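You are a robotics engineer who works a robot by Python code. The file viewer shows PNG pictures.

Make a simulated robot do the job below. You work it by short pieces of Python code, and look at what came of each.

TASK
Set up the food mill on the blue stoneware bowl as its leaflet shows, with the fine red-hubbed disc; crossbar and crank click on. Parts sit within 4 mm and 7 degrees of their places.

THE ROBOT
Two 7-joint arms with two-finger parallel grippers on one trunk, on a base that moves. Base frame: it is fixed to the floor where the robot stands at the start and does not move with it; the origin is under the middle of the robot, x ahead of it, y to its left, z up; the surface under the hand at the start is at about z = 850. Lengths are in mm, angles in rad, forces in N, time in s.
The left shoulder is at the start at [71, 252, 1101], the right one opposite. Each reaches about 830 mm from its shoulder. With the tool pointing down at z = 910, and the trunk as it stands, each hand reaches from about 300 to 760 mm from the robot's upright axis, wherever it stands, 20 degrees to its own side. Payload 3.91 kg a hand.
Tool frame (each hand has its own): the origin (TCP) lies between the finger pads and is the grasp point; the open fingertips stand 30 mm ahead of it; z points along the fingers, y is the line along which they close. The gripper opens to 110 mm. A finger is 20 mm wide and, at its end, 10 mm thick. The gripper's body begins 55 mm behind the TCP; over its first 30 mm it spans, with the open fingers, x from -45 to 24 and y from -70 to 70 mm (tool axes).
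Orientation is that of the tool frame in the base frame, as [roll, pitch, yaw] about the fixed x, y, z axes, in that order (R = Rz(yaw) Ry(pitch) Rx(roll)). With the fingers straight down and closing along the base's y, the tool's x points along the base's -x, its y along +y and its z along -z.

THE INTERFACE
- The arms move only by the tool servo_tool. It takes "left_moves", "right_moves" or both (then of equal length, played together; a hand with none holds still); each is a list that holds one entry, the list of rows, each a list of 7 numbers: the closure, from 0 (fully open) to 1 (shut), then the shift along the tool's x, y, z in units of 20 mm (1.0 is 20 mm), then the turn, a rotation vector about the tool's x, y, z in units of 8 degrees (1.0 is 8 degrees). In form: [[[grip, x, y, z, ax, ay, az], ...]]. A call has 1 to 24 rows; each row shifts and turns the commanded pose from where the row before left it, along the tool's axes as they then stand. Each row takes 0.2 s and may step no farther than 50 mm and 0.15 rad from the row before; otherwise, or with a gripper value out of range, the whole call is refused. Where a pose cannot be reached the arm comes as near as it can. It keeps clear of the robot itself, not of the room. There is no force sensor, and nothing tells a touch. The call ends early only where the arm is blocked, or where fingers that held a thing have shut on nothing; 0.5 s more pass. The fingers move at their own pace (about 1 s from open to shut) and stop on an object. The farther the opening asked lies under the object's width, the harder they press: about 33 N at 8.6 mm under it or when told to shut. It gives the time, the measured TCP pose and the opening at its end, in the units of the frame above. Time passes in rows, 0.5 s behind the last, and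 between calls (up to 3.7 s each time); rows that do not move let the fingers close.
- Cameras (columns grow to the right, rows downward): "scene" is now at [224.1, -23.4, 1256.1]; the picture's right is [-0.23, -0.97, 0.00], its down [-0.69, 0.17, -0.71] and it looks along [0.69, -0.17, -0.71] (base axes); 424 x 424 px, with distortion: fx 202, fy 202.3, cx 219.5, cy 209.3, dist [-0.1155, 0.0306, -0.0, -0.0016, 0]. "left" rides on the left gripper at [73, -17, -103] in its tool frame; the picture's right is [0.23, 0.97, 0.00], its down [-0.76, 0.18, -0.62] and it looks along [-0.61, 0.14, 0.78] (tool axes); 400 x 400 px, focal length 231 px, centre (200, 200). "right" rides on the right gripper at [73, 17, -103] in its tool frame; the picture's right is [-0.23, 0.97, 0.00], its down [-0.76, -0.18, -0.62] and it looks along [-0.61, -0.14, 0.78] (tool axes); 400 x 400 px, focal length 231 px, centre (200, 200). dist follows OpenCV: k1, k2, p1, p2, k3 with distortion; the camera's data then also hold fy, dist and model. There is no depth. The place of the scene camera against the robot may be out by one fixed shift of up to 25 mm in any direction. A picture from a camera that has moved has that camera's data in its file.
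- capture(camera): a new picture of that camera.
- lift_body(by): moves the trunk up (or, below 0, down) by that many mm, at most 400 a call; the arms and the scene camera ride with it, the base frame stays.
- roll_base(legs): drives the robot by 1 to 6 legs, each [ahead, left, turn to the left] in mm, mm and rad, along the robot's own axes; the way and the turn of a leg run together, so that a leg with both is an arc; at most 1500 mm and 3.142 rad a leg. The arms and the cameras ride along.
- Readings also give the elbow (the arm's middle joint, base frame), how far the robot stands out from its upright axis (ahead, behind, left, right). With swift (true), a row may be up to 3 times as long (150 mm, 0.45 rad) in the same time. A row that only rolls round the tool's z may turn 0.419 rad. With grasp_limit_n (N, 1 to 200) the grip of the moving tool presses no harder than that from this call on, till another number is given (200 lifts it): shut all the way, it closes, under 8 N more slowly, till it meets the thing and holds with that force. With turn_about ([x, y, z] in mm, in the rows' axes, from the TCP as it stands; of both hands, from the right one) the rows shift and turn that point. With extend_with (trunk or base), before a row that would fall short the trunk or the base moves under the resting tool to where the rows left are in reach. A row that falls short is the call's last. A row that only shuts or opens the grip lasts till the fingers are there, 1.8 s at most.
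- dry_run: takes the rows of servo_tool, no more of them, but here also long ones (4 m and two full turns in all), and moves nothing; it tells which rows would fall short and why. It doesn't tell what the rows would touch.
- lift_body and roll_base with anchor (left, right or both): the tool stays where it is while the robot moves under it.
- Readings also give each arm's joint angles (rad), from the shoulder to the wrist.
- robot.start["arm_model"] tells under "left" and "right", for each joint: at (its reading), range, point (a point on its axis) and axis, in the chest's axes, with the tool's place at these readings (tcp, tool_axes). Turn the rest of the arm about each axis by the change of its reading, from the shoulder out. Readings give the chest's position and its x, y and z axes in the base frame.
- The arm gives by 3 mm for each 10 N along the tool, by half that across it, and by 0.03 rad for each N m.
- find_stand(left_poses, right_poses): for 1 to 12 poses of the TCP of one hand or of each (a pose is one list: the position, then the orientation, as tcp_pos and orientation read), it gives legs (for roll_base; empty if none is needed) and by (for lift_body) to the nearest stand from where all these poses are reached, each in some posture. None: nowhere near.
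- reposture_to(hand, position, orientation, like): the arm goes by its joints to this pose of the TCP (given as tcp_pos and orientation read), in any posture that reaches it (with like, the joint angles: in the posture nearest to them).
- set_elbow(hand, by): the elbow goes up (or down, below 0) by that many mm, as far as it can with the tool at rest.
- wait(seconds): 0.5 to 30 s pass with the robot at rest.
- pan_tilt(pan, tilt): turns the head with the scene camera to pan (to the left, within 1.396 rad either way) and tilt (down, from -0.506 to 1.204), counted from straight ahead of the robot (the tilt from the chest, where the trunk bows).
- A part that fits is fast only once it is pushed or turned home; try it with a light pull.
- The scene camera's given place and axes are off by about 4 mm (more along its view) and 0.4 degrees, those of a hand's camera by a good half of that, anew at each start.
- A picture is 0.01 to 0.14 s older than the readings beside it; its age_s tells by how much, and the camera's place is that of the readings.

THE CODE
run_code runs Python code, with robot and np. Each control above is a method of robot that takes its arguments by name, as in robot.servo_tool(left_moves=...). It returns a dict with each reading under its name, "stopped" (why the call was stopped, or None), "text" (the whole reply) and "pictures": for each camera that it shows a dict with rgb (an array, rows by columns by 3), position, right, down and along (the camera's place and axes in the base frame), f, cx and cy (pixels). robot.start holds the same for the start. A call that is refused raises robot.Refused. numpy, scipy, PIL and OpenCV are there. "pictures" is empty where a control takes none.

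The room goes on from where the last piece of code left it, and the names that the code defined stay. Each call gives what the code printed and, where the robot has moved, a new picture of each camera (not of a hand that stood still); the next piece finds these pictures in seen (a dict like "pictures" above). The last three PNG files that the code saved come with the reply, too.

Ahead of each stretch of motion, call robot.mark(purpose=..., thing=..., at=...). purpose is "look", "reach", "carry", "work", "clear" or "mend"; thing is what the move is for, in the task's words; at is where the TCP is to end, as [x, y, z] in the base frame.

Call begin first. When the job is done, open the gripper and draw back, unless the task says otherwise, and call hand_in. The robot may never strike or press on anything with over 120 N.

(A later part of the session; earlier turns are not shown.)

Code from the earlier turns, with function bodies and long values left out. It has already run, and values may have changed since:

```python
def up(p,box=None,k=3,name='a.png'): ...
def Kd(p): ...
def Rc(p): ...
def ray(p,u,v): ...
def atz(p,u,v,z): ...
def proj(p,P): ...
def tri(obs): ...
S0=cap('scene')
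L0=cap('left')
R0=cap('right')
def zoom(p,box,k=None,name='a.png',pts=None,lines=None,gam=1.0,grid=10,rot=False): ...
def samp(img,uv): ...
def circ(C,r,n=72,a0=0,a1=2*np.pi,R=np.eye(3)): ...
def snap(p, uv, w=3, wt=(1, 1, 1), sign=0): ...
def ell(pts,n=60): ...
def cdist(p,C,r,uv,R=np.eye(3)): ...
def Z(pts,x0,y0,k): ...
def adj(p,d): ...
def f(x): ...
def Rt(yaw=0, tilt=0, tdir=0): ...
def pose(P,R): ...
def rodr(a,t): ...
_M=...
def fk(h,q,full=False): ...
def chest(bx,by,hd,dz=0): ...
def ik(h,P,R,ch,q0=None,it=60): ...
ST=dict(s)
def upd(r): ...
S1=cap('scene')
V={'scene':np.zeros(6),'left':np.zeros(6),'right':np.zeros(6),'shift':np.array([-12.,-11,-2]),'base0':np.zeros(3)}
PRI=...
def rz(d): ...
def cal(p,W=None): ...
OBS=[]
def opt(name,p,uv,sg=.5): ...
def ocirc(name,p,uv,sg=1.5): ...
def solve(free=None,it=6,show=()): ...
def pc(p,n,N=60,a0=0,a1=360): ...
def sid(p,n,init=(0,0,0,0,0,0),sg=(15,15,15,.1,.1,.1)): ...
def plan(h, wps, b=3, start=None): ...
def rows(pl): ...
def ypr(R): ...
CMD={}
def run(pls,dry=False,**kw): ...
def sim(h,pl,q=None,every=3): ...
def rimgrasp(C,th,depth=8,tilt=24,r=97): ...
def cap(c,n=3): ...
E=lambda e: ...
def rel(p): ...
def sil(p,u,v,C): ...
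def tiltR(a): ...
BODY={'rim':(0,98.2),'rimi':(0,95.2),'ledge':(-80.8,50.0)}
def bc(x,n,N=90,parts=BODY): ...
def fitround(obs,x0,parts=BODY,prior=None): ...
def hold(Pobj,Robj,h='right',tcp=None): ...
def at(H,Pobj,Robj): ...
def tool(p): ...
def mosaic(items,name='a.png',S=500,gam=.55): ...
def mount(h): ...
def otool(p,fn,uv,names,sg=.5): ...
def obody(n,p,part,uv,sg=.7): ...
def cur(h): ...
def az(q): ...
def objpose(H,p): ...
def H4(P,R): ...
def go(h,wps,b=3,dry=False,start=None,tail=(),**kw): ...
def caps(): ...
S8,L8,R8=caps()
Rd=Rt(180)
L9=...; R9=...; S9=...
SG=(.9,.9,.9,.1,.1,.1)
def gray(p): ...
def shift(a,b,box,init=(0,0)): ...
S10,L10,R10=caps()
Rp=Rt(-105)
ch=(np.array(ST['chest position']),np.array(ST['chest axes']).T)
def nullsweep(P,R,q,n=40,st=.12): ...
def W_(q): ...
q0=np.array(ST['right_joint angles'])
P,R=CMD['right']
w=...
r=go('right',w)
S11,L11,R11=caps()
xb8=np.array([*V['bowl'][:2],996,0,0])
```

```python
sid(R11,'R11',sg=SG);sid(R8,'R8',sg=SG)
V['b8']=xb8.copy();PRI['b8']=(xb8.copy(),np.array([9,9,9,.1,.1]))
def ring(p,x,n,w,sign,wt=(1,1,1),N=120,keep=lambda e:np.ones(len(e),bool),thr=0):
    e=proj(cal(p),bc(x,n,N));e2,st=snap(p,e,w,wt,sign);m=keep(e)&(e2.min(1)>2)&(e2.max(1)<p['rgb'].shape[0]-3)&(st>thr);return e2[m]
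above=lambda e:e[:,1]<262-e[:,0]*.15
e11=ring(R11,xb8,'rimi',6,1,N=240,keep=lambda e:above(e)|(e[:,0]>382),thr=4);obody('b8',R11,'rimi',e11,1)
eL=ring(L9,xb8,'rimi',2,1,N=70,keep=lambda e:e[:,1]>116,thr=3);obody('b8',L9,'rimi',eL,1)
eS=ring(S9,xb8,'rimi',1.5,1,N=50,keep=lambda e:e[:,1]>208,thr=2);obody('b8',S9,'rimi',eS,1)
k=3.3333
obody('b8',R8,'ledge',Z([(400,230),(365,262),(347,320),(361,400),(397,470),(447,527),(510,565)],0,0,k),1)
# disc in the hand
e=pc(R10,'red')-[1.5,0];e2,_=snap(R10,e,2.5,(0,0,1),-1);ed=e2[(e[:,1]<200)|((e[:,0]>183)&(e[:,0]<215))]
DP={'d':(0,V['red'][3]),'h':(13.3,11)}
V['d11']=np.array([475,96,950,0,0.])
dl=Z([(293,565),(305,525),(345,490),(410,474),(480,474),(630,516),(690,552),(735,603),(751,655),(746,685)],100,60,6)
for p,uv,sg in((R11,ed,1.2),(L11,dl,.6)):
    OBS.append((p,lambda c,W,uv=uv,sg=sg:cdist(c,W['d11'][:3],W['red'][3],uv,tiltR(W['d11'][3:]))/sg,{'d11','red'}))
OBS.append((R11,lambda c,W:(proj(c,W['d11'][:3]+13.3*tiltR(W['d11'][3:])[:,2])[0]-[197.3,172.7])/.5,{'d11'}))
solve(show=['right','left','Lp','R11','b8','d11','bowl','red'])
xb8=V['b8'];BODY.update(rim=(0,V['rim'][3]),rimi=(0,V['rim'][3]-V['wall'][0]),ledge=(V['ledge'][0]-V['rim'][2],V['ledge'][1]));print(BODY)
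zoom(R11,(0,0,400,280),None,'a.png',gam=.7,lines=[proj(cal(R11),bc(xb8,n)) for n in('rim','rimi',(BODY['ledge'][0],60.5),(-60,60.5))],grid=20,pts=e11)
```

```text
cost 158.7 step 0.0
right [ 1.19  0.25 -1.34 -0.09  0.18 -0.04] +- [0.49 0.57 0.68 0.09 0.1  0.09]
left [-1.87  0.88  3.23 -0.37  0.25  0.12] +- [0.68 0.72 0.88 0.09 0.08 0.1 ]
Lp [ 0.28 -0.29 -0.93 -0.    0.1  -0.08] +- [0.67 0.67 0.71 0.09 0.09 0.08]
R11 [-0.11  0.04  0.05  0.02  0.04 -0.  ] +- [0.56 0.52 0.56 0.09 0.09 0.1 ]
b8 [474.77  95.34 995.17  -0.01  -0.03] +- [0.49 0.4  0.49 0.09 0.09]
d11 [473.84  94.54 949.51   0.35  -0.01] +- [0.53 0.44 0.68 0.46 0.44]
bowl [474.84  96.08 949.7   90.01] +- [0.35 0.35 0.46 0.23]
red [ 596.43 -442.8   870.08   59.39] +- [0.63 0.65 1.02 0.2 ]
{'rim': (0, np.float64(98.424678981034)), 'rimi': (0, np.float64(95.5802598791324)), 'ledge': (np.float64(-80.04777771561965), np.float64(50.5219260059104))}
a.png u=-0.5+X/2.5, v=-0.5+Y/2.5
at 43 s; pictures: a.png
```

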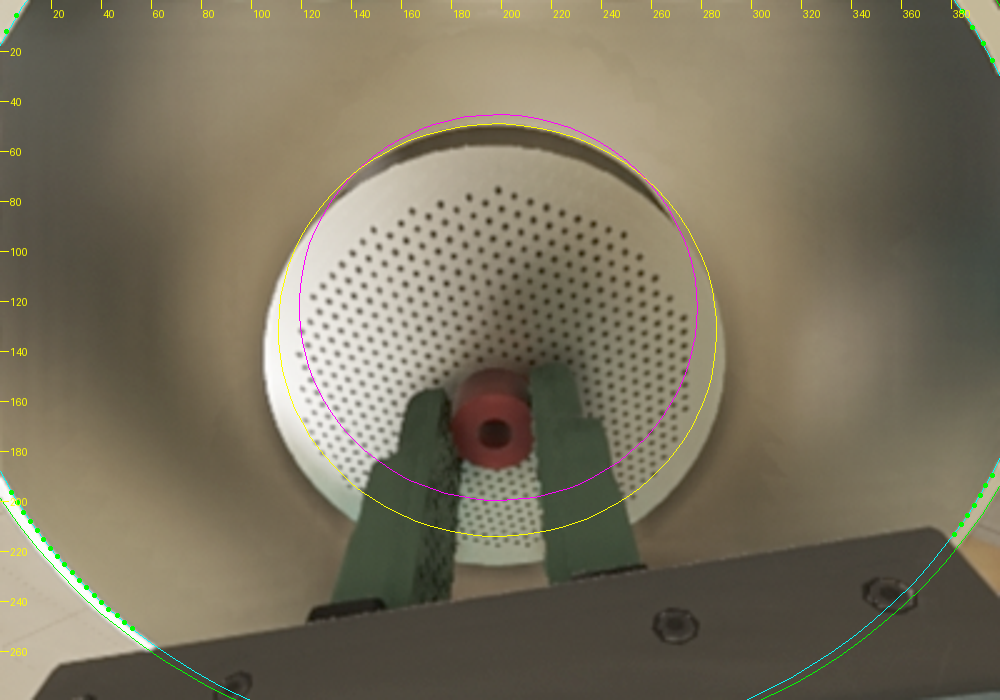

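```python
P,R=CMD['right']
r=go('right',[(P+[.7,.6,-10],R,0,7),(P+[.7,.6,-26],R,0,7),(P+[.7,.6,-32],R,0,4)],1.5)
R12=cap('right');print(shift(R11,R12,(150,75,250,135)))
if not r['stopped'] and abs(cur('right')[0][2]-CMD['right'][0][2])<2.5 and np.abs(shift(R11,R12,(150,75,250,135))[0]).max()<2:
    robot.mark(purpose='clear',thing='fine red-hubbed disc',at=[475,96,1045])
    P,R=CMD['right'];r=run({'right':[(P,R,0),(P,R,40)]})
S13,L13,R13=caps();print(shift(R11,R13,(150,75,250,135)))
zoom(R13,(80,30,320,260),None,'a.png',gam=.6,lines=[pc(R13,[*xb8[:2],917.6,59.4]),pc(R13,[*xb8[:2],930.9,11])])
zoom(L13,(100,60,280,200),6,'b.png',gam=.7,lines=[proj(cal(L13),bc(xb8,'rimi')),pc(L13,[*xb8[:2],917.6,59.4])])
```

```text
right 7 rows t 44.9 P [475.49  98.05 949.87] err [-0.21  1.45 -0.13] rot err [ 0.16  0.26 -0.29] gap 20.1 q [2.178, 0.248, -1.602, 1.178, -1.485, 1.593, 0.435] stopped None
(array([-0.01,  0.06]), 0.979)
right 1 rows t 45.4 P [475.69  97.31 949.38] err [-0.01  0.71 -0.62] rot err [-0.21 -0.12 -0.35] gap 40.3 q [2.18, 0.243, -1.604, 1.173, -1.485, 1.599, 0.435] stopped None
(array([0.75, 0.21]), 0.972)
a.png u=79.5+X/4.16667, v=29.5+Y/4.16667
b.png u=99.5+X/6, v=59.5+Y/6
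at 45 s; pictures: scene, right, a.png, b.png
```

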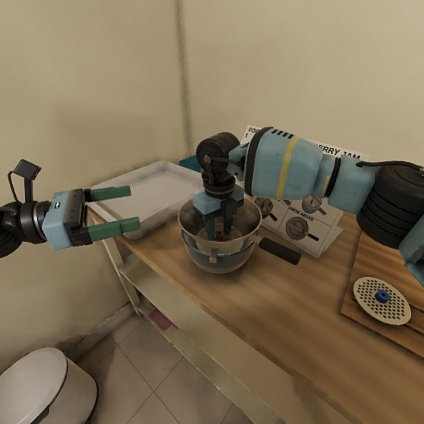

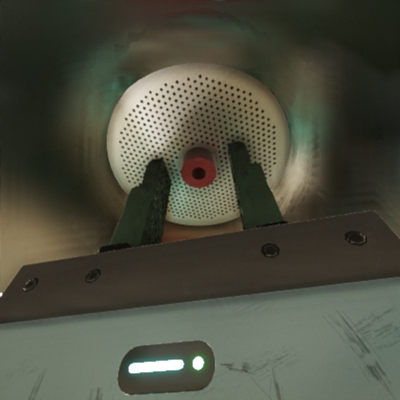

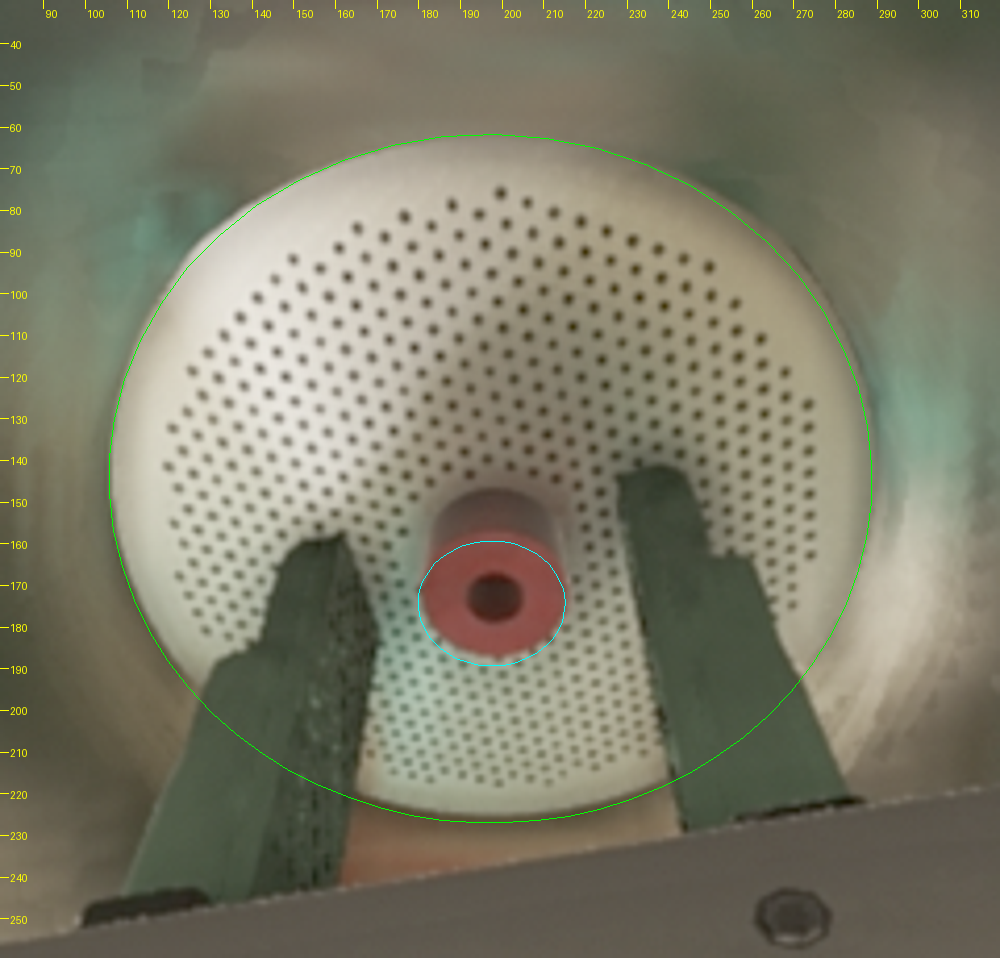

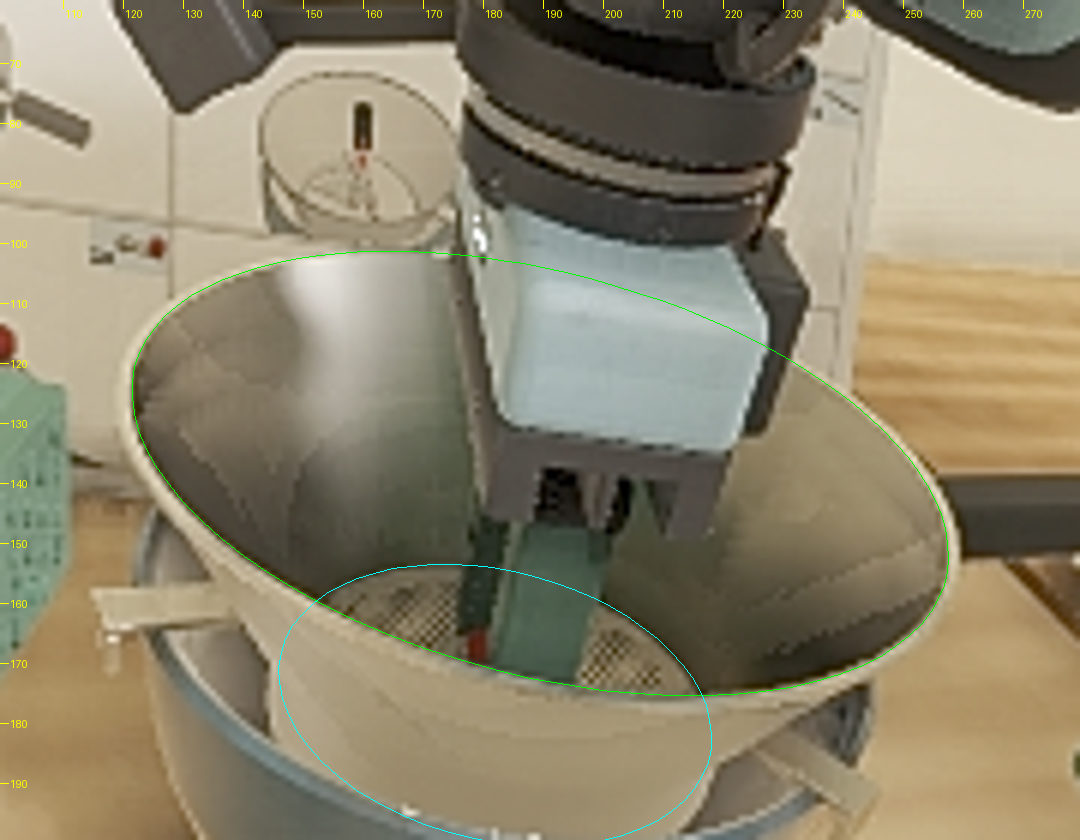

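```python
HOLE=atz(cal(R13),198.3,172.8,930.9);print('hole',HOLE)
bt,e=tri([(cal(S0),375.6,160.5),(cal(R0),124,244),(cal(S1),320.3,195.5),(cal(L9),383.3,121.5)]);print(bt,e)
P,R=CMD['right']
w=[(P+[0,0,100],R,40,30),((bt[0]-3,bt[1]+40,1045),Rd,44,48),((bt[0],bt[1],1018),Rd,44,30)]
pl=plan('right',w,3,CMD['right']);sim('right',pl);print(np.array([p[0] for p in pl]).round()[[3,4,5,6,7,-4,-3,-2]])
r=go('right',w,dry=True)
mosaic([(L0,(128,175,172,213)),(S1,(108,204,144,236)),(S0,(166,172,202,204)),(R0,(105,190,165,250))],gam=.8)
```

```text
hole [476.    96.56 930.9 ]
[ 572.47 -585.2   973.1 ] [array([ 1.03, -0.39]), array([ 0.39, -0.4 ]), array([-0.04,  0.2 ]), array([-0.73, -0.08])]
0 [476.  97. 950.] [ 2.18  0.25 -1.6   1.19 -1.49  1.59  0.44] 0.0 elbow [ 499. -211. 1130.]
3 [476.  97. 994.] [ 2.24  0.24 -1.57  1.16 -1.45  1.66  0.42] 0.0 elbow [ 495. -210. 1152.]
6 [ 483.   45. 1048.] [ 2.33  0.39 -1.53  1.34 -1.38  1.75  0.58] 0.0 elbow [ 519. -255. 1179.]
9 [ 503.  -91. 1049.] [ 2.36  0.8  -1.52  1.82 -1.32  1.76  0.93] 0.0 elbow [ 560. -387. 1172.]
12 [ 523. -230. 1047.] [ 2.42  1.22 -1.5   2.11 -1.27  1.83  1.1 ] 0.0 elbow [ 545. -525. 1150.]
15 [ 544. -368. 1046.] [ 2.46  1.65 -1.45  2.22 -1.28  1.98  1.08] 0.0 elbow [ 478. -640. 1107.]
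18 [ 563. -505. 1044.] [ 2.07  2.04 -1.12  2.12 -1.33  1.94  0.85] 0.0 elbow [ 372. -716. 1117.]
21 [ 572. -581. 1021.] [ 2.09  2.2  -1.22  2.02 -1.42  1.88  0.65] 0.0 elbow [ 323. -734. 1112.]
22 [ 572. -585. 1018.] [ 2.09  2.2  -1.24  2.01 -1.42  1.88  0.64] 0.0 elbow [ 321. -735. 1111.]
[[ 476.   97.  994.]
 [ 476.   94. 1021.]
 [ 479.   77. 1039.]
 [ 483.   45. 1048.]
 [ 490.    1. 1049.]
 [ 568. -542. 1037.]
 [ 571. -568. 1029.]
 [ 572. -581. 1021.]]
22 rows: every row is in reach
/tmp/t.bmp u=127.5+X/11.3636, v=174.5+Y/11.3636
/tmp/t.bmp u=107.5+X/13.8889, v=203.5+Y/13.8889
/tmp/t.bmp u=165.5+X/13.8889, v=171.5+Y/13.8889
/tmp/t.bmp u=104.5+X/8.33333, v=189.5+Y/8.33333
at 45 s; pictures: scene, a.png
```

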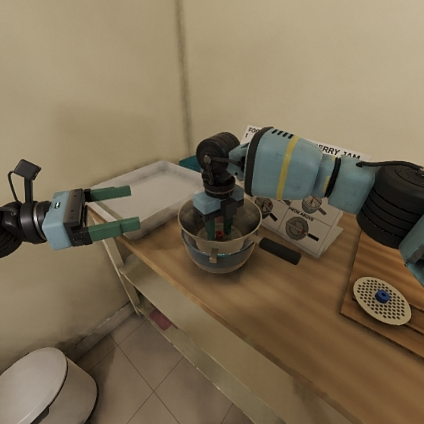

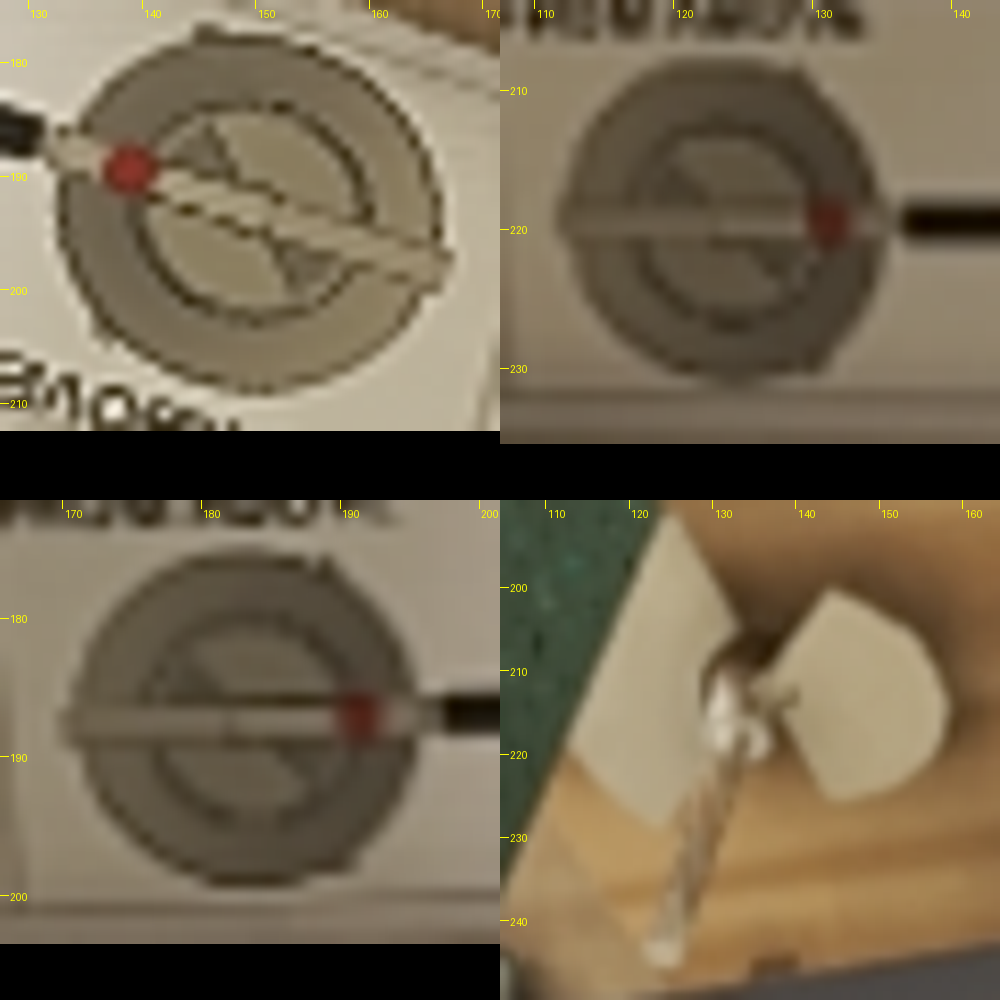

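```python
robot.mark(purpose='reach',thing='blade with its shaft',at=[572,-585,965])
r=go('right',w)
S14,L14,R14=caps()
zoom(R14,(110,20,290,200),None,'a.png',gam=.7,lines=[proj(cal(R14),[[*bt[:2],z] for z in(860,973)])])
zoom(L14,(320,85,400,175),None,'b.png',gam=.8)
zoom(S14,(165,175,290,285),8,'c.png',gam=.6,lines=[proj(cal(S14),bc(xb8,'rimi'))],pts=proj(cal(S14),HOLE))
```

```text
right 22 rows t 50.3 P [ 574.15 -585.68 1017.71] err [ 1.68 -0.48 -0.29] rot err [-0.05  0.02  0.13] gap 43.1 q [1.81, 2.269, -1.145, 2.005, -1.319, 1.684, 0.593] stopped None
a.png u=109.5+X/5.55556, v=19.5+Y/5.55556
b.png u=319.5+X/11.1111, v=84.5+Y/11.1111
c.png u=164.5+X/8, v=174.5+Y/8
at 50 s; pictures: scene, right, a.png, b.png, c.png
```

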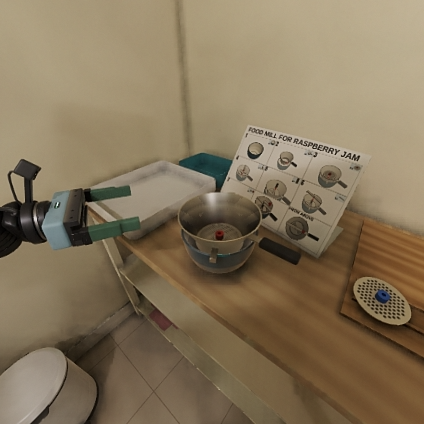

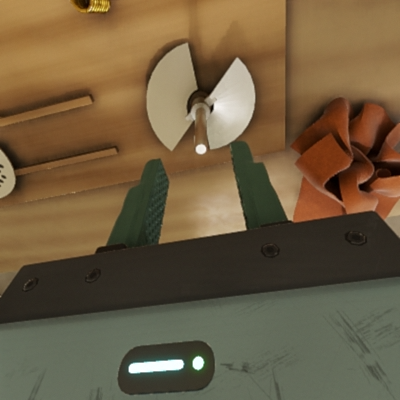

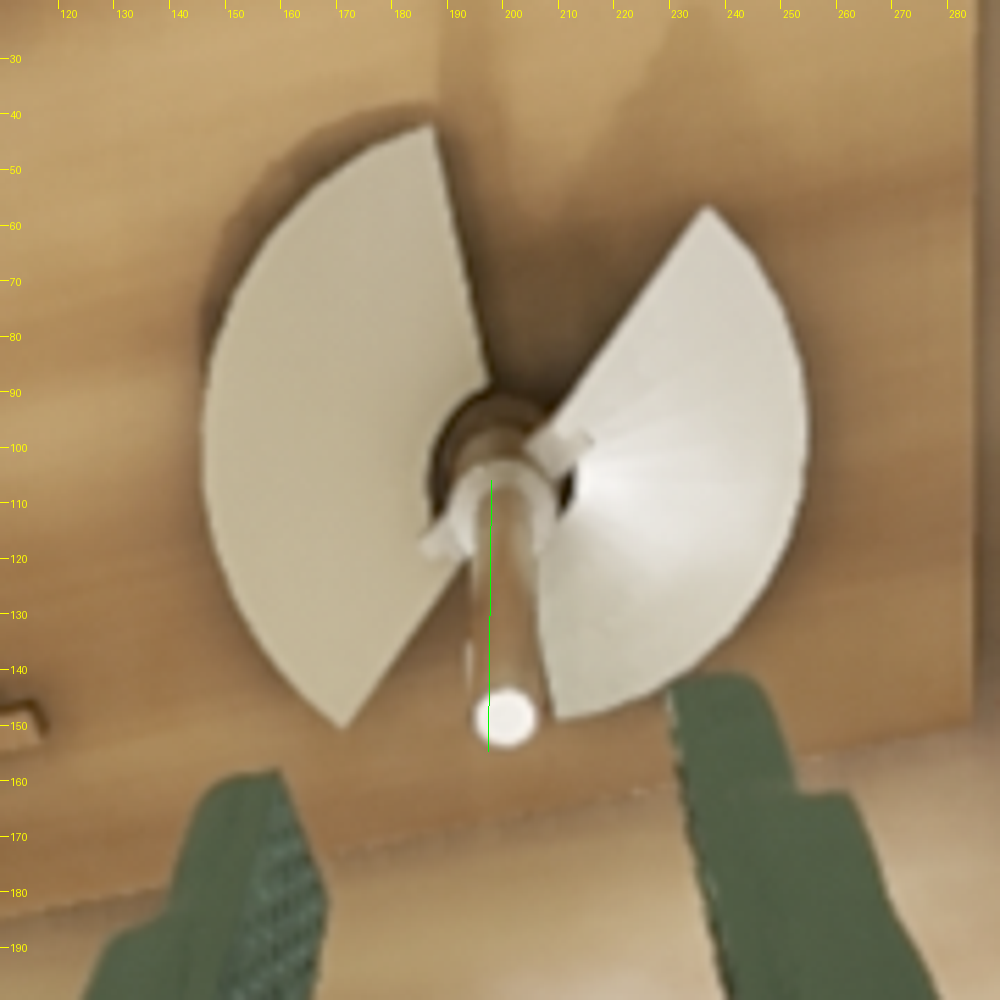

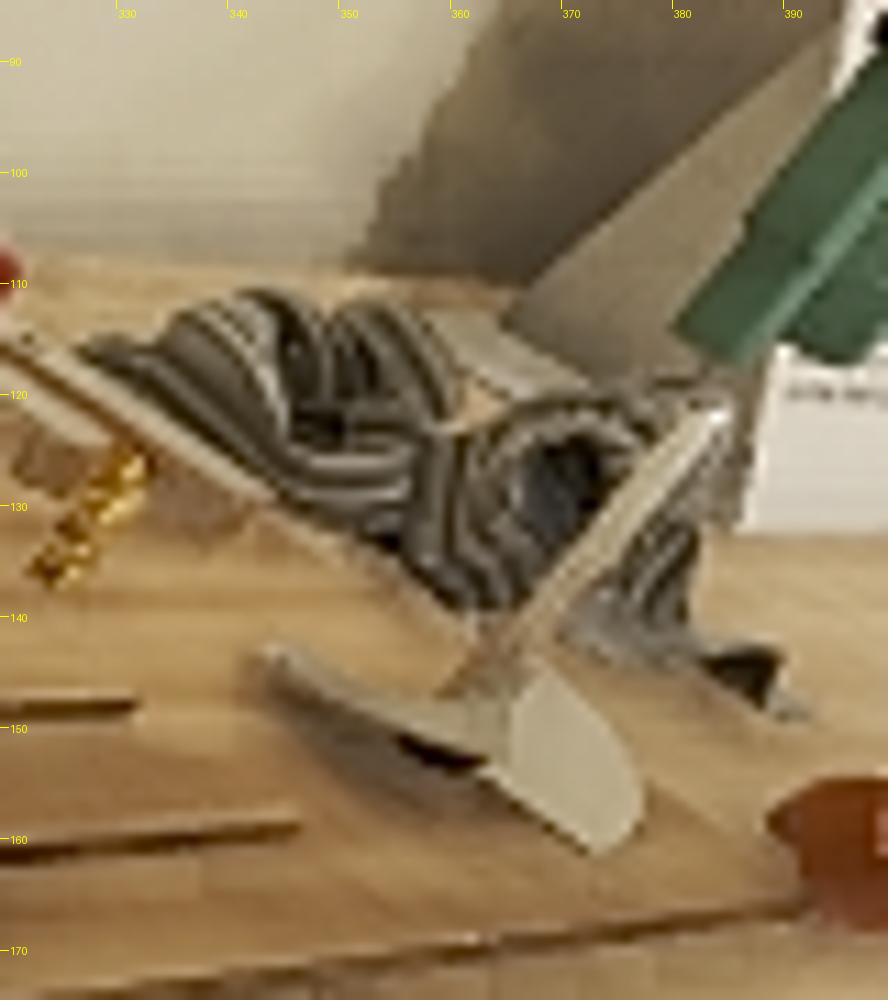

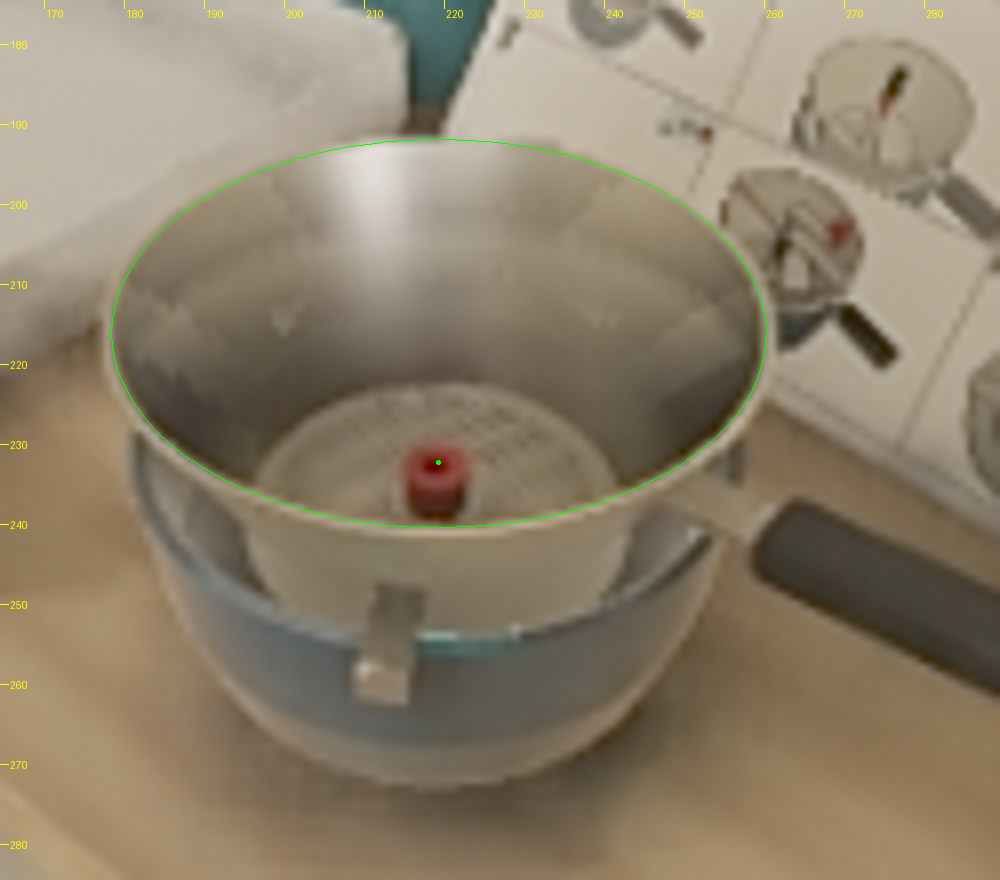

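```python
c=cal(R14)
bt,e=tri([(c,200.6,148.7),(cal(S0),375.6,160.5),(cal(R0),124,244),(cal(S1),320.3,195.5),(cal(L9),383.3,121.5)]);print(bt,e)
for z in (858,861,864,867):
    a,b=atz(c,187.5,41.5,z),atz(c,209.8,149.3,z);print('low',z,(a+b)/2,np.linalg.norm(a-b)/2,az(a-b))
for z in (875,880,885):
    a,b=atz(c,171.3,150.5,z),atz(c,237,56.5,z);print('high',z,(a+b)/2,np.linalg.norm(a-b)/2,az(a-b))
for z in (966,969,972,975): print('top',atz(c,200.6,148.7,z),np.linalg.norm(atz(c,195,148.7,z)-atz(c,206.2,148.7,z)))
for z in (885,890,895): print('collar',atz(c,200.3,111.5,z),np.linalg.norm(atz(c,190.5,111.5,z)-atz(c,210,111.5,z)))
print('high corner',tri([(c,171.3,150.5),(cal(R9),335.5,180.5),(cal(S1),306,229.7),(cal(S0),360.7,193),(cal(R0),144.3,200)]))
print('low corner',tri([(c,209.8,149.3),(cal(R9),367.7,175.5),(cal(S0),371.5,200)]))
print('board corner',V['p8'])
```

```text
[ 574.68 -587.79  971.42] [array([-0.3 ,  1.46]), array([ 0.84, -0.38]), array([-0.13, -0.14]), array([0.13, 0.18]), array([-1.32,  0.09])]
low 858 [ 574.67 -588.11  858.  ] 56.65206904798928 -0.5206960541893794
low 861 [ 575.5  -588.29  861.  ] 56.0068457772758 -0.5206960541893394
low 864 [ 576.33 -588.46  864.  ] 55.361622506562384 -0.5206960541894158
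low 867 [ 577.16 -588.64  867.  ] 54.71639923584896 -0.5206960541893748
high 875 [ 573.15 -587.68  875.  ] 57.67546795975032 131.60703434782658
high 880 [ 574.66 -588.    880.  ] 56.50513775196762 131.6070343478266
high 885 [ 576.17 -588.33  885.  ] 55.33480754418497 131.6070343478266
top [ 573.14 -587.68  966.  ] 8.195853635691305
top [ 574.57 -587.99  969.  ] 8.037639462144103
top [ 576.01 -588.3   972.  ] 7.879425288596902
top [ 577.45 -588.61  975.  ] 7.721211115049836
collar [ 573.96 -587.98  885.  ] 19.566479473810563
collar [ 575.52 -588.31  890.  ] 19.152648776561474
collar [ 577.08 -588.64  895.  ] 18.738818079312274
high corner (array([ 539.01, -547.77,  884.93]), [array([0.81, 0.16]), array([-0.86,  0.67]), array([-0.09,  0.12]), array([-0.39, -0.07]), array([-0.33,  0.29])])
low corner (array([ 521.14, -588.49,  864.17]), [array([ 0.41, -0.15]), array([0.07, 0.67]), array([-0.27,  0.  ])])
board corner [ 496.47 -221.73  853.32]
at 50 s; pictures: none, as the robot has not moved
```

```python
r=go('right',[((574.7,-588,985),Rd,34,16),((574.7,-588,948),Rd,26,16)],2,tail=(0,))
S15,L15,R15=caps()
zoom(R15,(100,20,300,240),None,'a.png',gam=.7,lines=[proj(cal(R15),[[575.7,-588.3,z] for z in(860,971.5)])],pts=proj(cal(R15),[[575.7+56,-588.8,862],[575.7-56,-587.8,862]]))
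```

```text
right 8 rows t 52.6 P [ 575.15 -589.75  946.53] err [ 0.45 -1.75 -1.47] rot err [ 0.07  0.24 -0.2 ] gap 9.5 q [1.834, 2.276, -1.375, 2.046, -1.421, 1.499, 0.59] stopped None
a.png u=99.5+X/4.54545, v=19.5+Y/4.54545
at 53 s; pictures: scene, right, a.png
```

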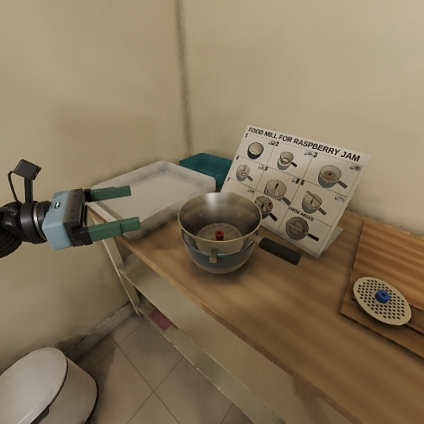

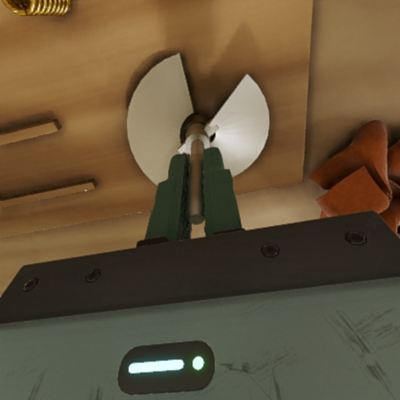

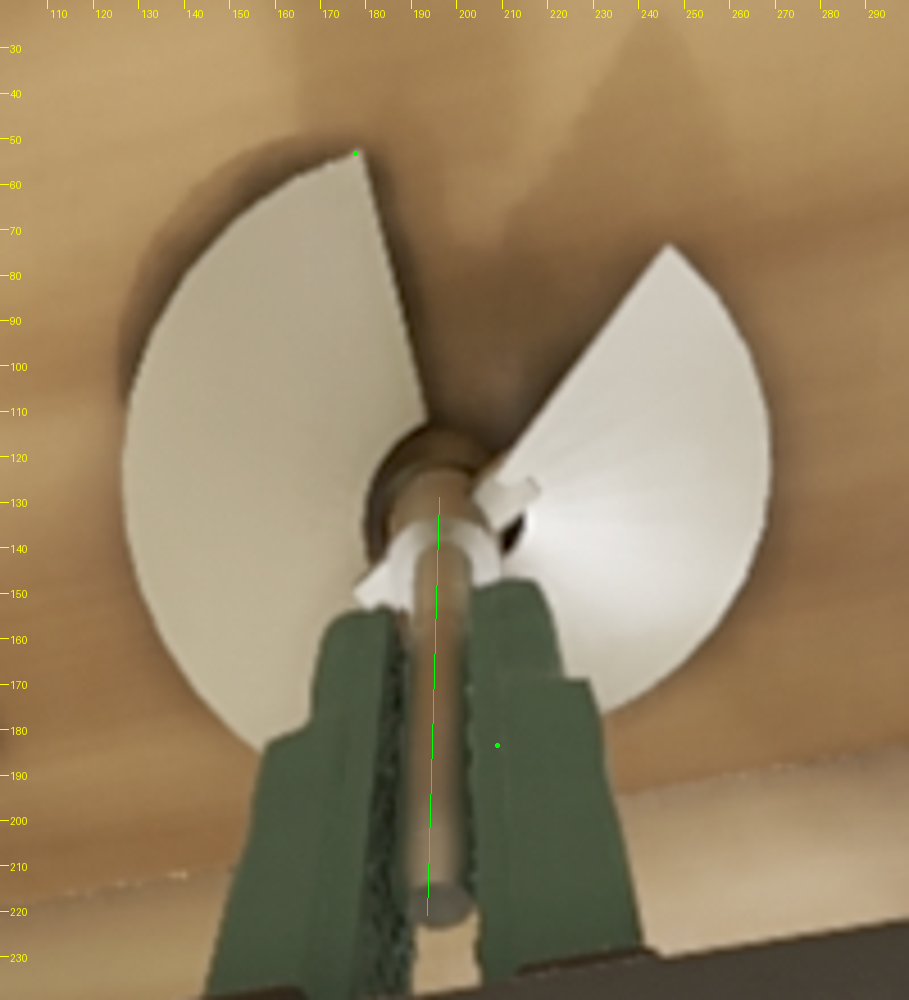

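```python
Rq=Rt(-90)
robot.mark(purpose='carry',thing='blade with its shaft',at=[475.6,96.4,1005])
P,R=CMD['right']
w=[(P+[0,0,42],R,0,24),((540,-260,1105),Rt(-140),0,49),((475.6,96.3,1105),Rq,0,49),((475.6,96.3,1045),Rq,0,24)]
pl=plan('right',w,2.5,CMD['right']);print(len(pl),np.array([p[0] for p in pl]).round())
r=go('right',w,2.5,dry=True)
if 'every row' in r['text']:
    r=go('right',w,2.5)
    S16,L16,R16=caps()
    AX=lambda p,C=HOLE:proj(cal(p),[[*C[:2],z] for z in(931,1060)])
    zoom(R16,(100,20,300,240),None,'a.png',gam=.7,lines=[AX(R16)])
    zoom(L16,(140,80,240,185),None,'b.png',gam=.8,lines=[AX(L16)])
    zoom(S16,(185,175,255,245),None,'c.png',gam=.6,lines=[AX(S16)])
```

```text
23 [[ 575. -588.  948.]
 [ 575. -588.  953.]
 [ 575. -587.  967.]
 [ 573. -575.  986.]
 [ 570. -546. 1004.]
 [ 566. -502. 1020.]
 [ 561. -458. 1036.]
 [ 556. -414. 1051.]
 [ 552. -370. 1067.]
 [ 547. -325. 1082.]
 [ 542. -281. 1096.]
 [ 535. -235. 1103.]
 [ 527. -189. 1105.]
 [ 519. -143. 1105.]
 [ 510.  -96. 1105.]
 [ 502.  -50. 1105.]
 [ 494.   -4. 1105.]
 [ 485.   43. 1105.]
 [ 479.   77. 1099.]
 [ 476.   94. 1084.]
 [ 476.   96. 1064.]
 [ 476.   96. 1050.]
 [ 476.   96. 1045.]]
22 rows: right hand would fall short: row 16, 17, 18, 19 (row 16: joint 2 at its end (1 is at the shoulder); short by 24.0 mm and 0.07 rad; another posture of the arm reaches the last pose; with extend_with the robot looks for a place from which the rows are in reach)
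at 53 s; pictures: scene
```

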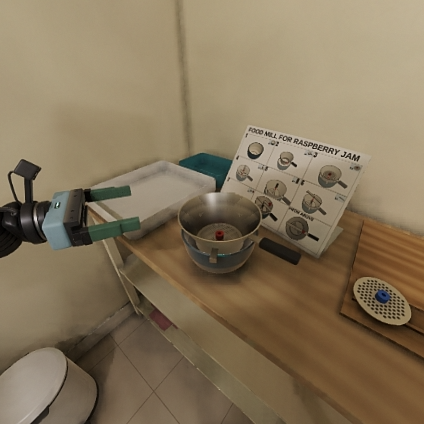

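```python
w=[(P+[0,0,40],R,0,24),((575,-300,1008),Rt(-150),0,49),((545,-130,1103),Rt(-125),0,49),((475.6,96.3,1105),Rq,0,49),((475.6,96.3,1045),Rq,0,24)]
pl=plan('right',w,2.5,CMD['right']);print(len(pl),np.array([p[0] for p in pl]).round());sim('right',pl)
r=go('right',w,2.5,dry=True)
if 'every row' in r['text']:
    r=go('right',w,2.5)
    S16,L16,R16=caps()
    AX=lambda p,C=HOLE:proj(cal(p),[[*C[:2],z] for z in(931,1060)])
    zoom(R16,(100,20,300,240),None,'a.png',gam=.7,lines=[AX(R16)])
    zoom(L16,(140,80,240,185),None,'b.png',gam=.8,lines=[AX(L16)])
    zoom(S16,(185,175,255,245),None,'c.png',gam=.6,lines=[AX(S16)])
```

```text
23 [[ 575. -588.  948.]
 [ 575. -588.  953.]
 [ 575. -587.  966.]
 [ 575. -572.  982.]
 [ 575. -538.  991.]
 [ 575. -492.  995.]
 [ 575. -444.  998.]
 [ 575. -397. 1001.]
 [ 575. -350. 1005.]
 [ 573. -304. 1014.]
 [ 568. -261. 1030.]
 [ 561. -220. 1053.]
 [ 554. -179. 1076.]
 [ 545. -137. 1093.]
 [ 533.  -93. 1102.]
 [ 520.  -48. 1104.]
 [ 506.   -2. 1104.]
 [ 492.   43. 1104.]
 [ 481.   77. 1099.]
 [ 476.   94. 1085.]
 [ 476.   96. 1064.]
 [ 476.   96. 1050.]
 [ 476.   96. 1045.]]
0 [ 575. -588.  948.] [ 1.83  2.28 -1.37  2.05 -1.42  1.5   0.59] 0.0 elbow [ 304. -734. 1156.]
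3 [ 575. -572.  982.] [ 1.82  2.25 -1.25  2.06 -1.37  1.59  0.61] 0.0 elbow [ 311. -732. 1161.]
6 [ 575. -444.  998.] [ 1.76  1.96 -1.05  2.17 -1.35  1.68  0.81] 0.0 elbow [ 402. -697. 1148.]
9 [ 573. -304. 1014.] [ 1.76  1.45 -0.88  2.11 -1.41  1.9   0.96] 0.0 elbow [ 518. -589. 1099.]
12 [ 554. -179. 1076.] [ 2.22  1.03 -1.24  1.87 -1.35  1.98  0.87] 0.0 elbow [ 563. -460. 1138.]
15 [ 520.  -48. 1104.] [ 2.31  0.63 -1.31  1.54 -1.39  1.96  0.6 ] 0.0 elbow [ 551. -330. 1171.]
18 [ 481.   77. 1099.] [ 2.32  0.23 -1.35  1.08 -1.49  1.91  0.18] 0.0 elbow [ 490. -213. 1184.]
21 [ 476.   96. 1050.] [ 2.24  0.2  -1.38  1.08 -1.54  1.83  0.14] 0.001 elbow [ 487. -201. 1159.]
22 [ 476.   96. 1045.] [ 2.24  0.21 -1.39  1.09 -1.54  1.83  0.14] 0.0 elbow [ 488. -202. 1156.]
22 rows: every row is in reach
right 22 rows t 57.4 P [ 475.3    94.75 1043.12] err [-0.3  -1.55 -1.88] rot err [-0.01  0.04 -0.12] gap 9.5 q [2.335, 0.218, -1.58, 1.098, -1.375, 1.719, 0.133] stopped None
a.png u=99.5+X/4.54545, v=19.5+Y/4.54545
b.png u=139.5+X/9.52381, v=79.5+Y/9.52381
c.png u=184.5+X/14.2857, v=174.5+Y/14.2857
at 57 s; pictures: scene, right, a.png, b.png, c.png
```

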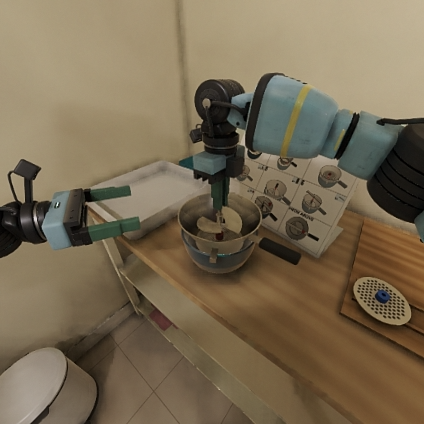

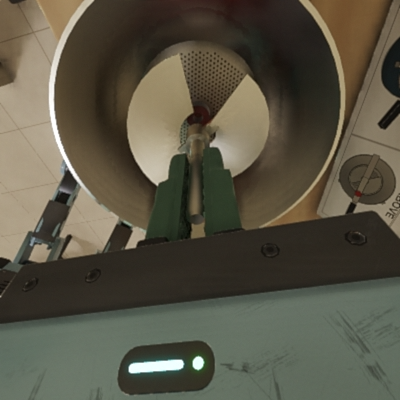

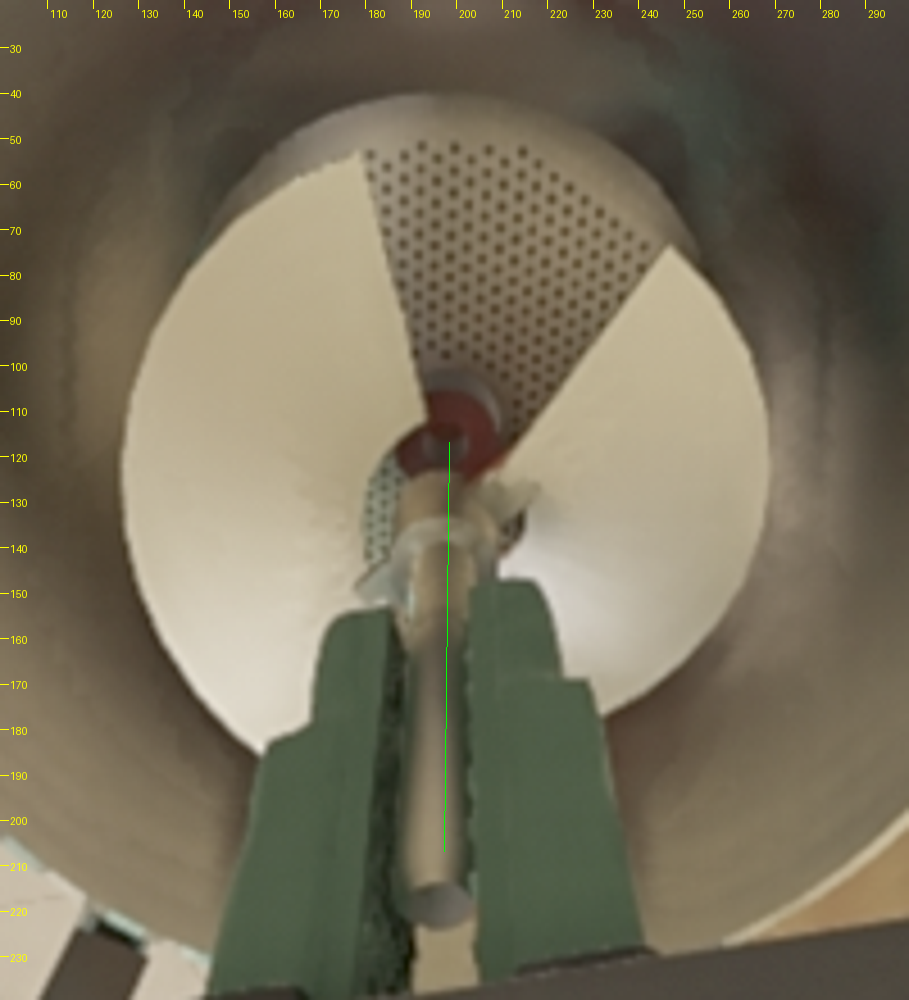

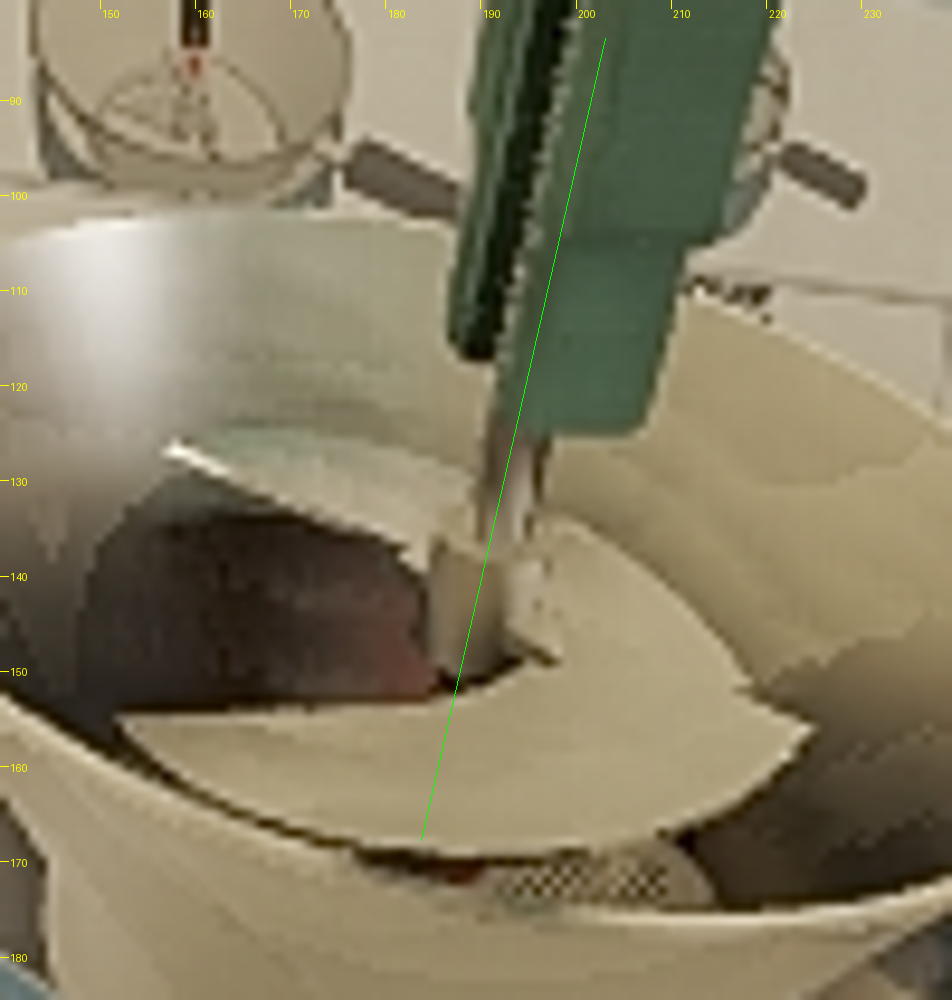

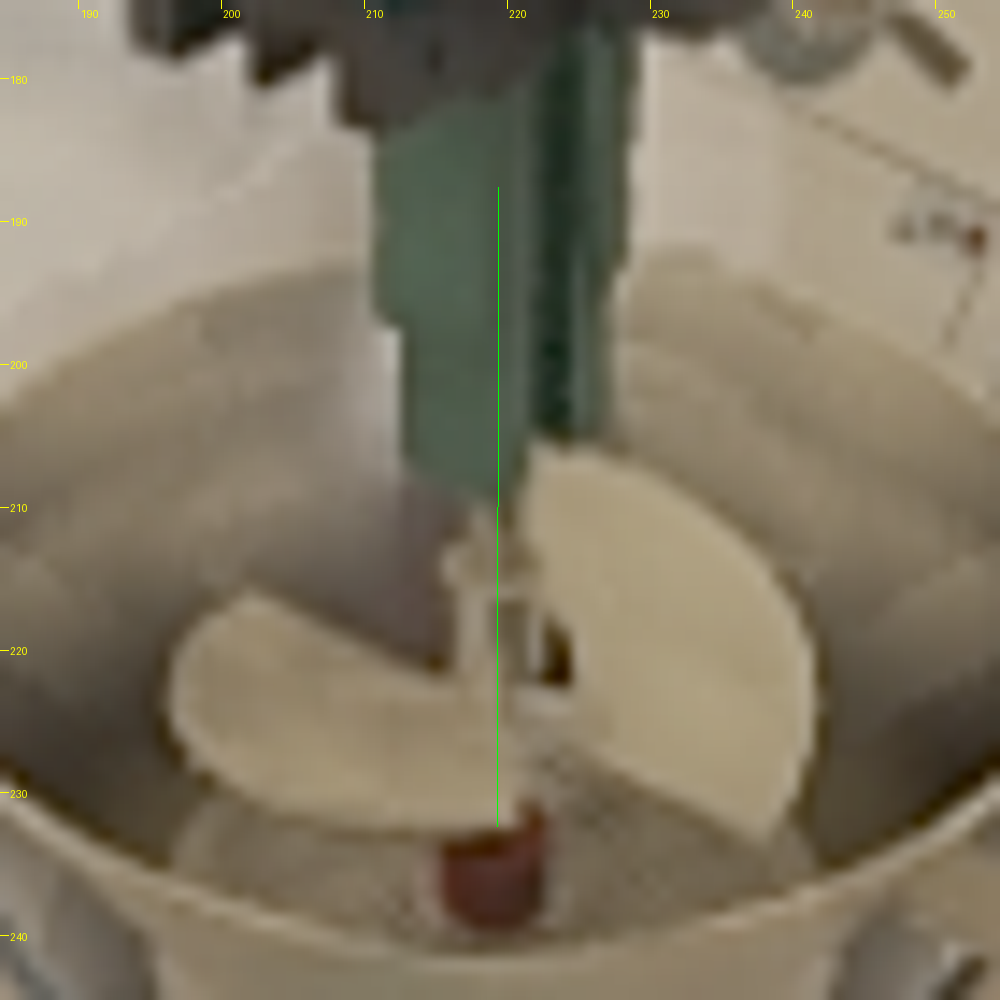

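```python
for n in ('R13','R14','R16'): sid(globals()[n],n,sg=SG)
V['blg']=np.array([56,21,131.6,109.5]);V['bl0']=np.array([575.7,-588.3,862,0,0,-.5]);V['bl1']=np.array([475.5,95,959,0,0,90.])
PRI['bl0']=(V['bl0'].copy(),np.array([9,9,9,.2,.2,9]))
def blp(x,g,k):
    p={'l0':[g[0],0,0],'l1':[-g[0],0,0],'h0':rz(g[2])@[g[0],0,g[1]],'h1':rz(g[2]+180)@[g[0],0,g[1]],'t':[0,0,g[3]]}[k];return x[:3]+tiltR(x[3:5])@rz(x[5])@np.array(p)
def obl(n,p,d,sg=.6):
    for k,uv in d.items(): OBS.append((p,lambda c,W,k=k,uv=uv:(proj(c,blp(W[n],W['blg'],k))[0]-uv)/sg,{n,'blg'}))
obl('bl0',R14,dict(l0=(187.5,41.5),l1=(209.8,149.3),h0=(171.3,150.7),h1=(237,56.3),t=(200.6,148.7)))
obl('bl0',R9,dict(h0=(335.5,180.5),l1=(367.7,175.5)),1);obl('bl0',S1,dict(h0=(306,229.7),t=(320.3,195.5)),.8);obl('bl0',R0,dict(h0=(144.3,200),t=(124,244)),.8)
obl('bl1',R16,dict(l0=(179,52),h1=(246.7,72.8),t=(196.2,218.6)))
obl('bl1',L16,dict(l0=(151,154.7),h1=(225.3,156),h0=(156.5,126.8)))
obl('bl1',S16,dict(l0=(202,215.8),l1=(238,233.6),h0=(222,205.3),h1=(220.7,232.5)))
V['hole']=HOLE.copy();opt('hole',R13,(198.3,172.8));opt('hole',R16,(197.6,117.3));opt('hole',S14,(218.7,232.6))
V['b9']=xb8.copy();PRI['b9']=PRI['b8']
e16=ring(R16,xb8,'rimi',4,1,N=90,keep=lambda e:(e[:,1]<205),thr=4);obody('b9',R16,'rimi',e16,1)
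obody('b9',L14,'rimi',ring(L14,xb8,'rimi',2.5,1,N=70,keep=lambda e:e[:,1]>116,thr=3),1)
obody('b9',S14,'rimi',ring(S14,xb8,'rimi',1.5,1,N=50,keep=lambda e:e[:,1]>208,thr=2),1)
solve(it=4,show=['right','R13','R16','b8','b9','hole','blg','bl0','bl1','bowl'])
mosaic([(R16,(175,95,220,140),dict(pts=proj(cal(R16),[V['hole'],V['bl1'][:3]]),lines=[pc(R16,[*V['hole'],11]),pc(R16,[*V['hole'],4.3])])),(L14,(168,152,198,182),dict(lines=[pc(L14,[*V['hole'],11])]))])
```

```text
cost 593.7 step 0.07
right [ 1.25  0.18 -1.16 -0.09  0.16 -0.05] +- [0.46 0.52 0.63 0.09 0.09 0.09]
R13 [-0.43  0.13  0.06  0.    0.01 -0.01] +- [0.65 0.68 0.83 0.1  0.1  0.1 ]
R16 [ 0.25  0.14 -0.28  0.    0.01  0.  ] +- [0.54 0.51 0.55 0.09 0.09 0.1 ]
b8 [474.81  95.29 995.14  -0.01  -0.03] +- [0.48 0.39 0.48 0.09 0.09]
b9 [475.32  95.58 994.81  -0.02   0.01] +- [0.48 0.39 0.49 0.09 0.09]
hole [475.43  96.57 930.66] +- [0.6  0.68 1.37]
blg [ 55.33  22.23 132.2  109.77] +- [0.37 1.11 0.47 1.25]
bl0 [ 576.22 -588.84  862.57   -0.03    0.04   -0.42] +- [0.79 0.8  1.4  0.17 0.18 0.41]
bl1 [475.02  96.7  959.72  -0.78   0.64  89.31] +- [0.9  0.58 1.32 1.03 0.63 0.82]
bowl [474.84  96.06 949.75  89.97] +- [0.34 0.34 0.45 0.23]
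/tmp/t.bmp u=174.5+X/11.1111, v=94.5+Y/11.1111
/tmp/t.bmp u=167.5+X/16.6667, v=151.5+Y/16.6667
at 57 s; pictures: a.png
```

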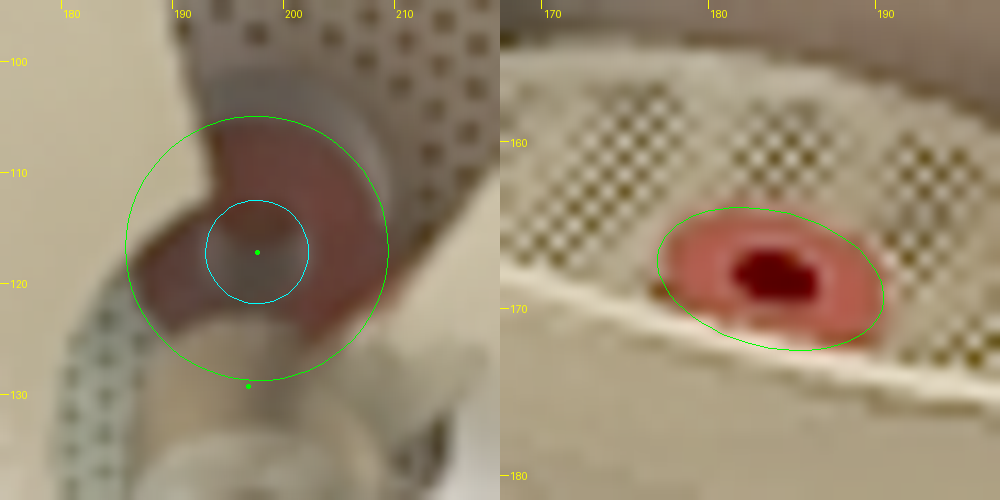

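```python
OBS[:]=[o for o in OBS if not('bl1' in o[2] and o[0] is not R16)]
obl('bl1',L16,dict(l0=(151,154.7),h0=(225.3,156),h1=(156.5,126.8)))
obl('bl1',S16,dict(l0=(202,215.8),l1=(238,233.6),h1=(222,205.3),h0=(220.7,232.5)))
opt('hole',L14,(184,168.1),.4)
solve(it=4,show=['right','R13','R16','b9','hole','blg','bl0','bl1','bowl'])
print(tool(R15)[1].T@(V['bl0'][:3]-tool(R15)[0]),tool(R16)[1].T@(V['bl1'][:3]-tool(R16)[0]-V['R16'][:3]))
```

```text
cost 179.4 step 0.01
right [ 1.21  0.17 -1.2  -0.09  0.17 -0.03] +- [0.46 0.51 0.63 0.09 0.09 0.09]
R13 [-0.56  0.07  0.13 -0.    0.02 -0.01] +- [0.65 0.65 0.82 0.1  0.1  0.1 ]
R16 [ 0.04  0.18 -0.21  0.    0.    0.01] +- [0.53 0.51 0.55 0.09 0.09 0.1 ]
b9 [475.15  95.66 994.94  -0.02   0.01] +- [0.47 0.38 0.49 0.09 0.09]
hole [475.27  96.54 930.78] +- [0.55 0.53 0.83]
blg [ 55.72  21.5  132.32 108.9 ] +- [0.3  0.83 0.43 1.02]
bl0 [ 576.18 -589.    862.66   -0.04   -0.01   -0.49] +- [0.79 0.79 1.24 0.17 0.18 0.4 ]
bl1 [474.87  96.47 958.93  -0.09   0.37  89.39] +- [0.68 0.48 0.91 0.59 0.42 0.63]
bowl [474.84  96.05 949.73  89.96] +- [0.34 0.34 0.45 0.23]
[ 1.37 -0.66 83.86] [ 1.55 -0.42 83.99]
at 57 s; pictures: none, as the robot has not moved
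```

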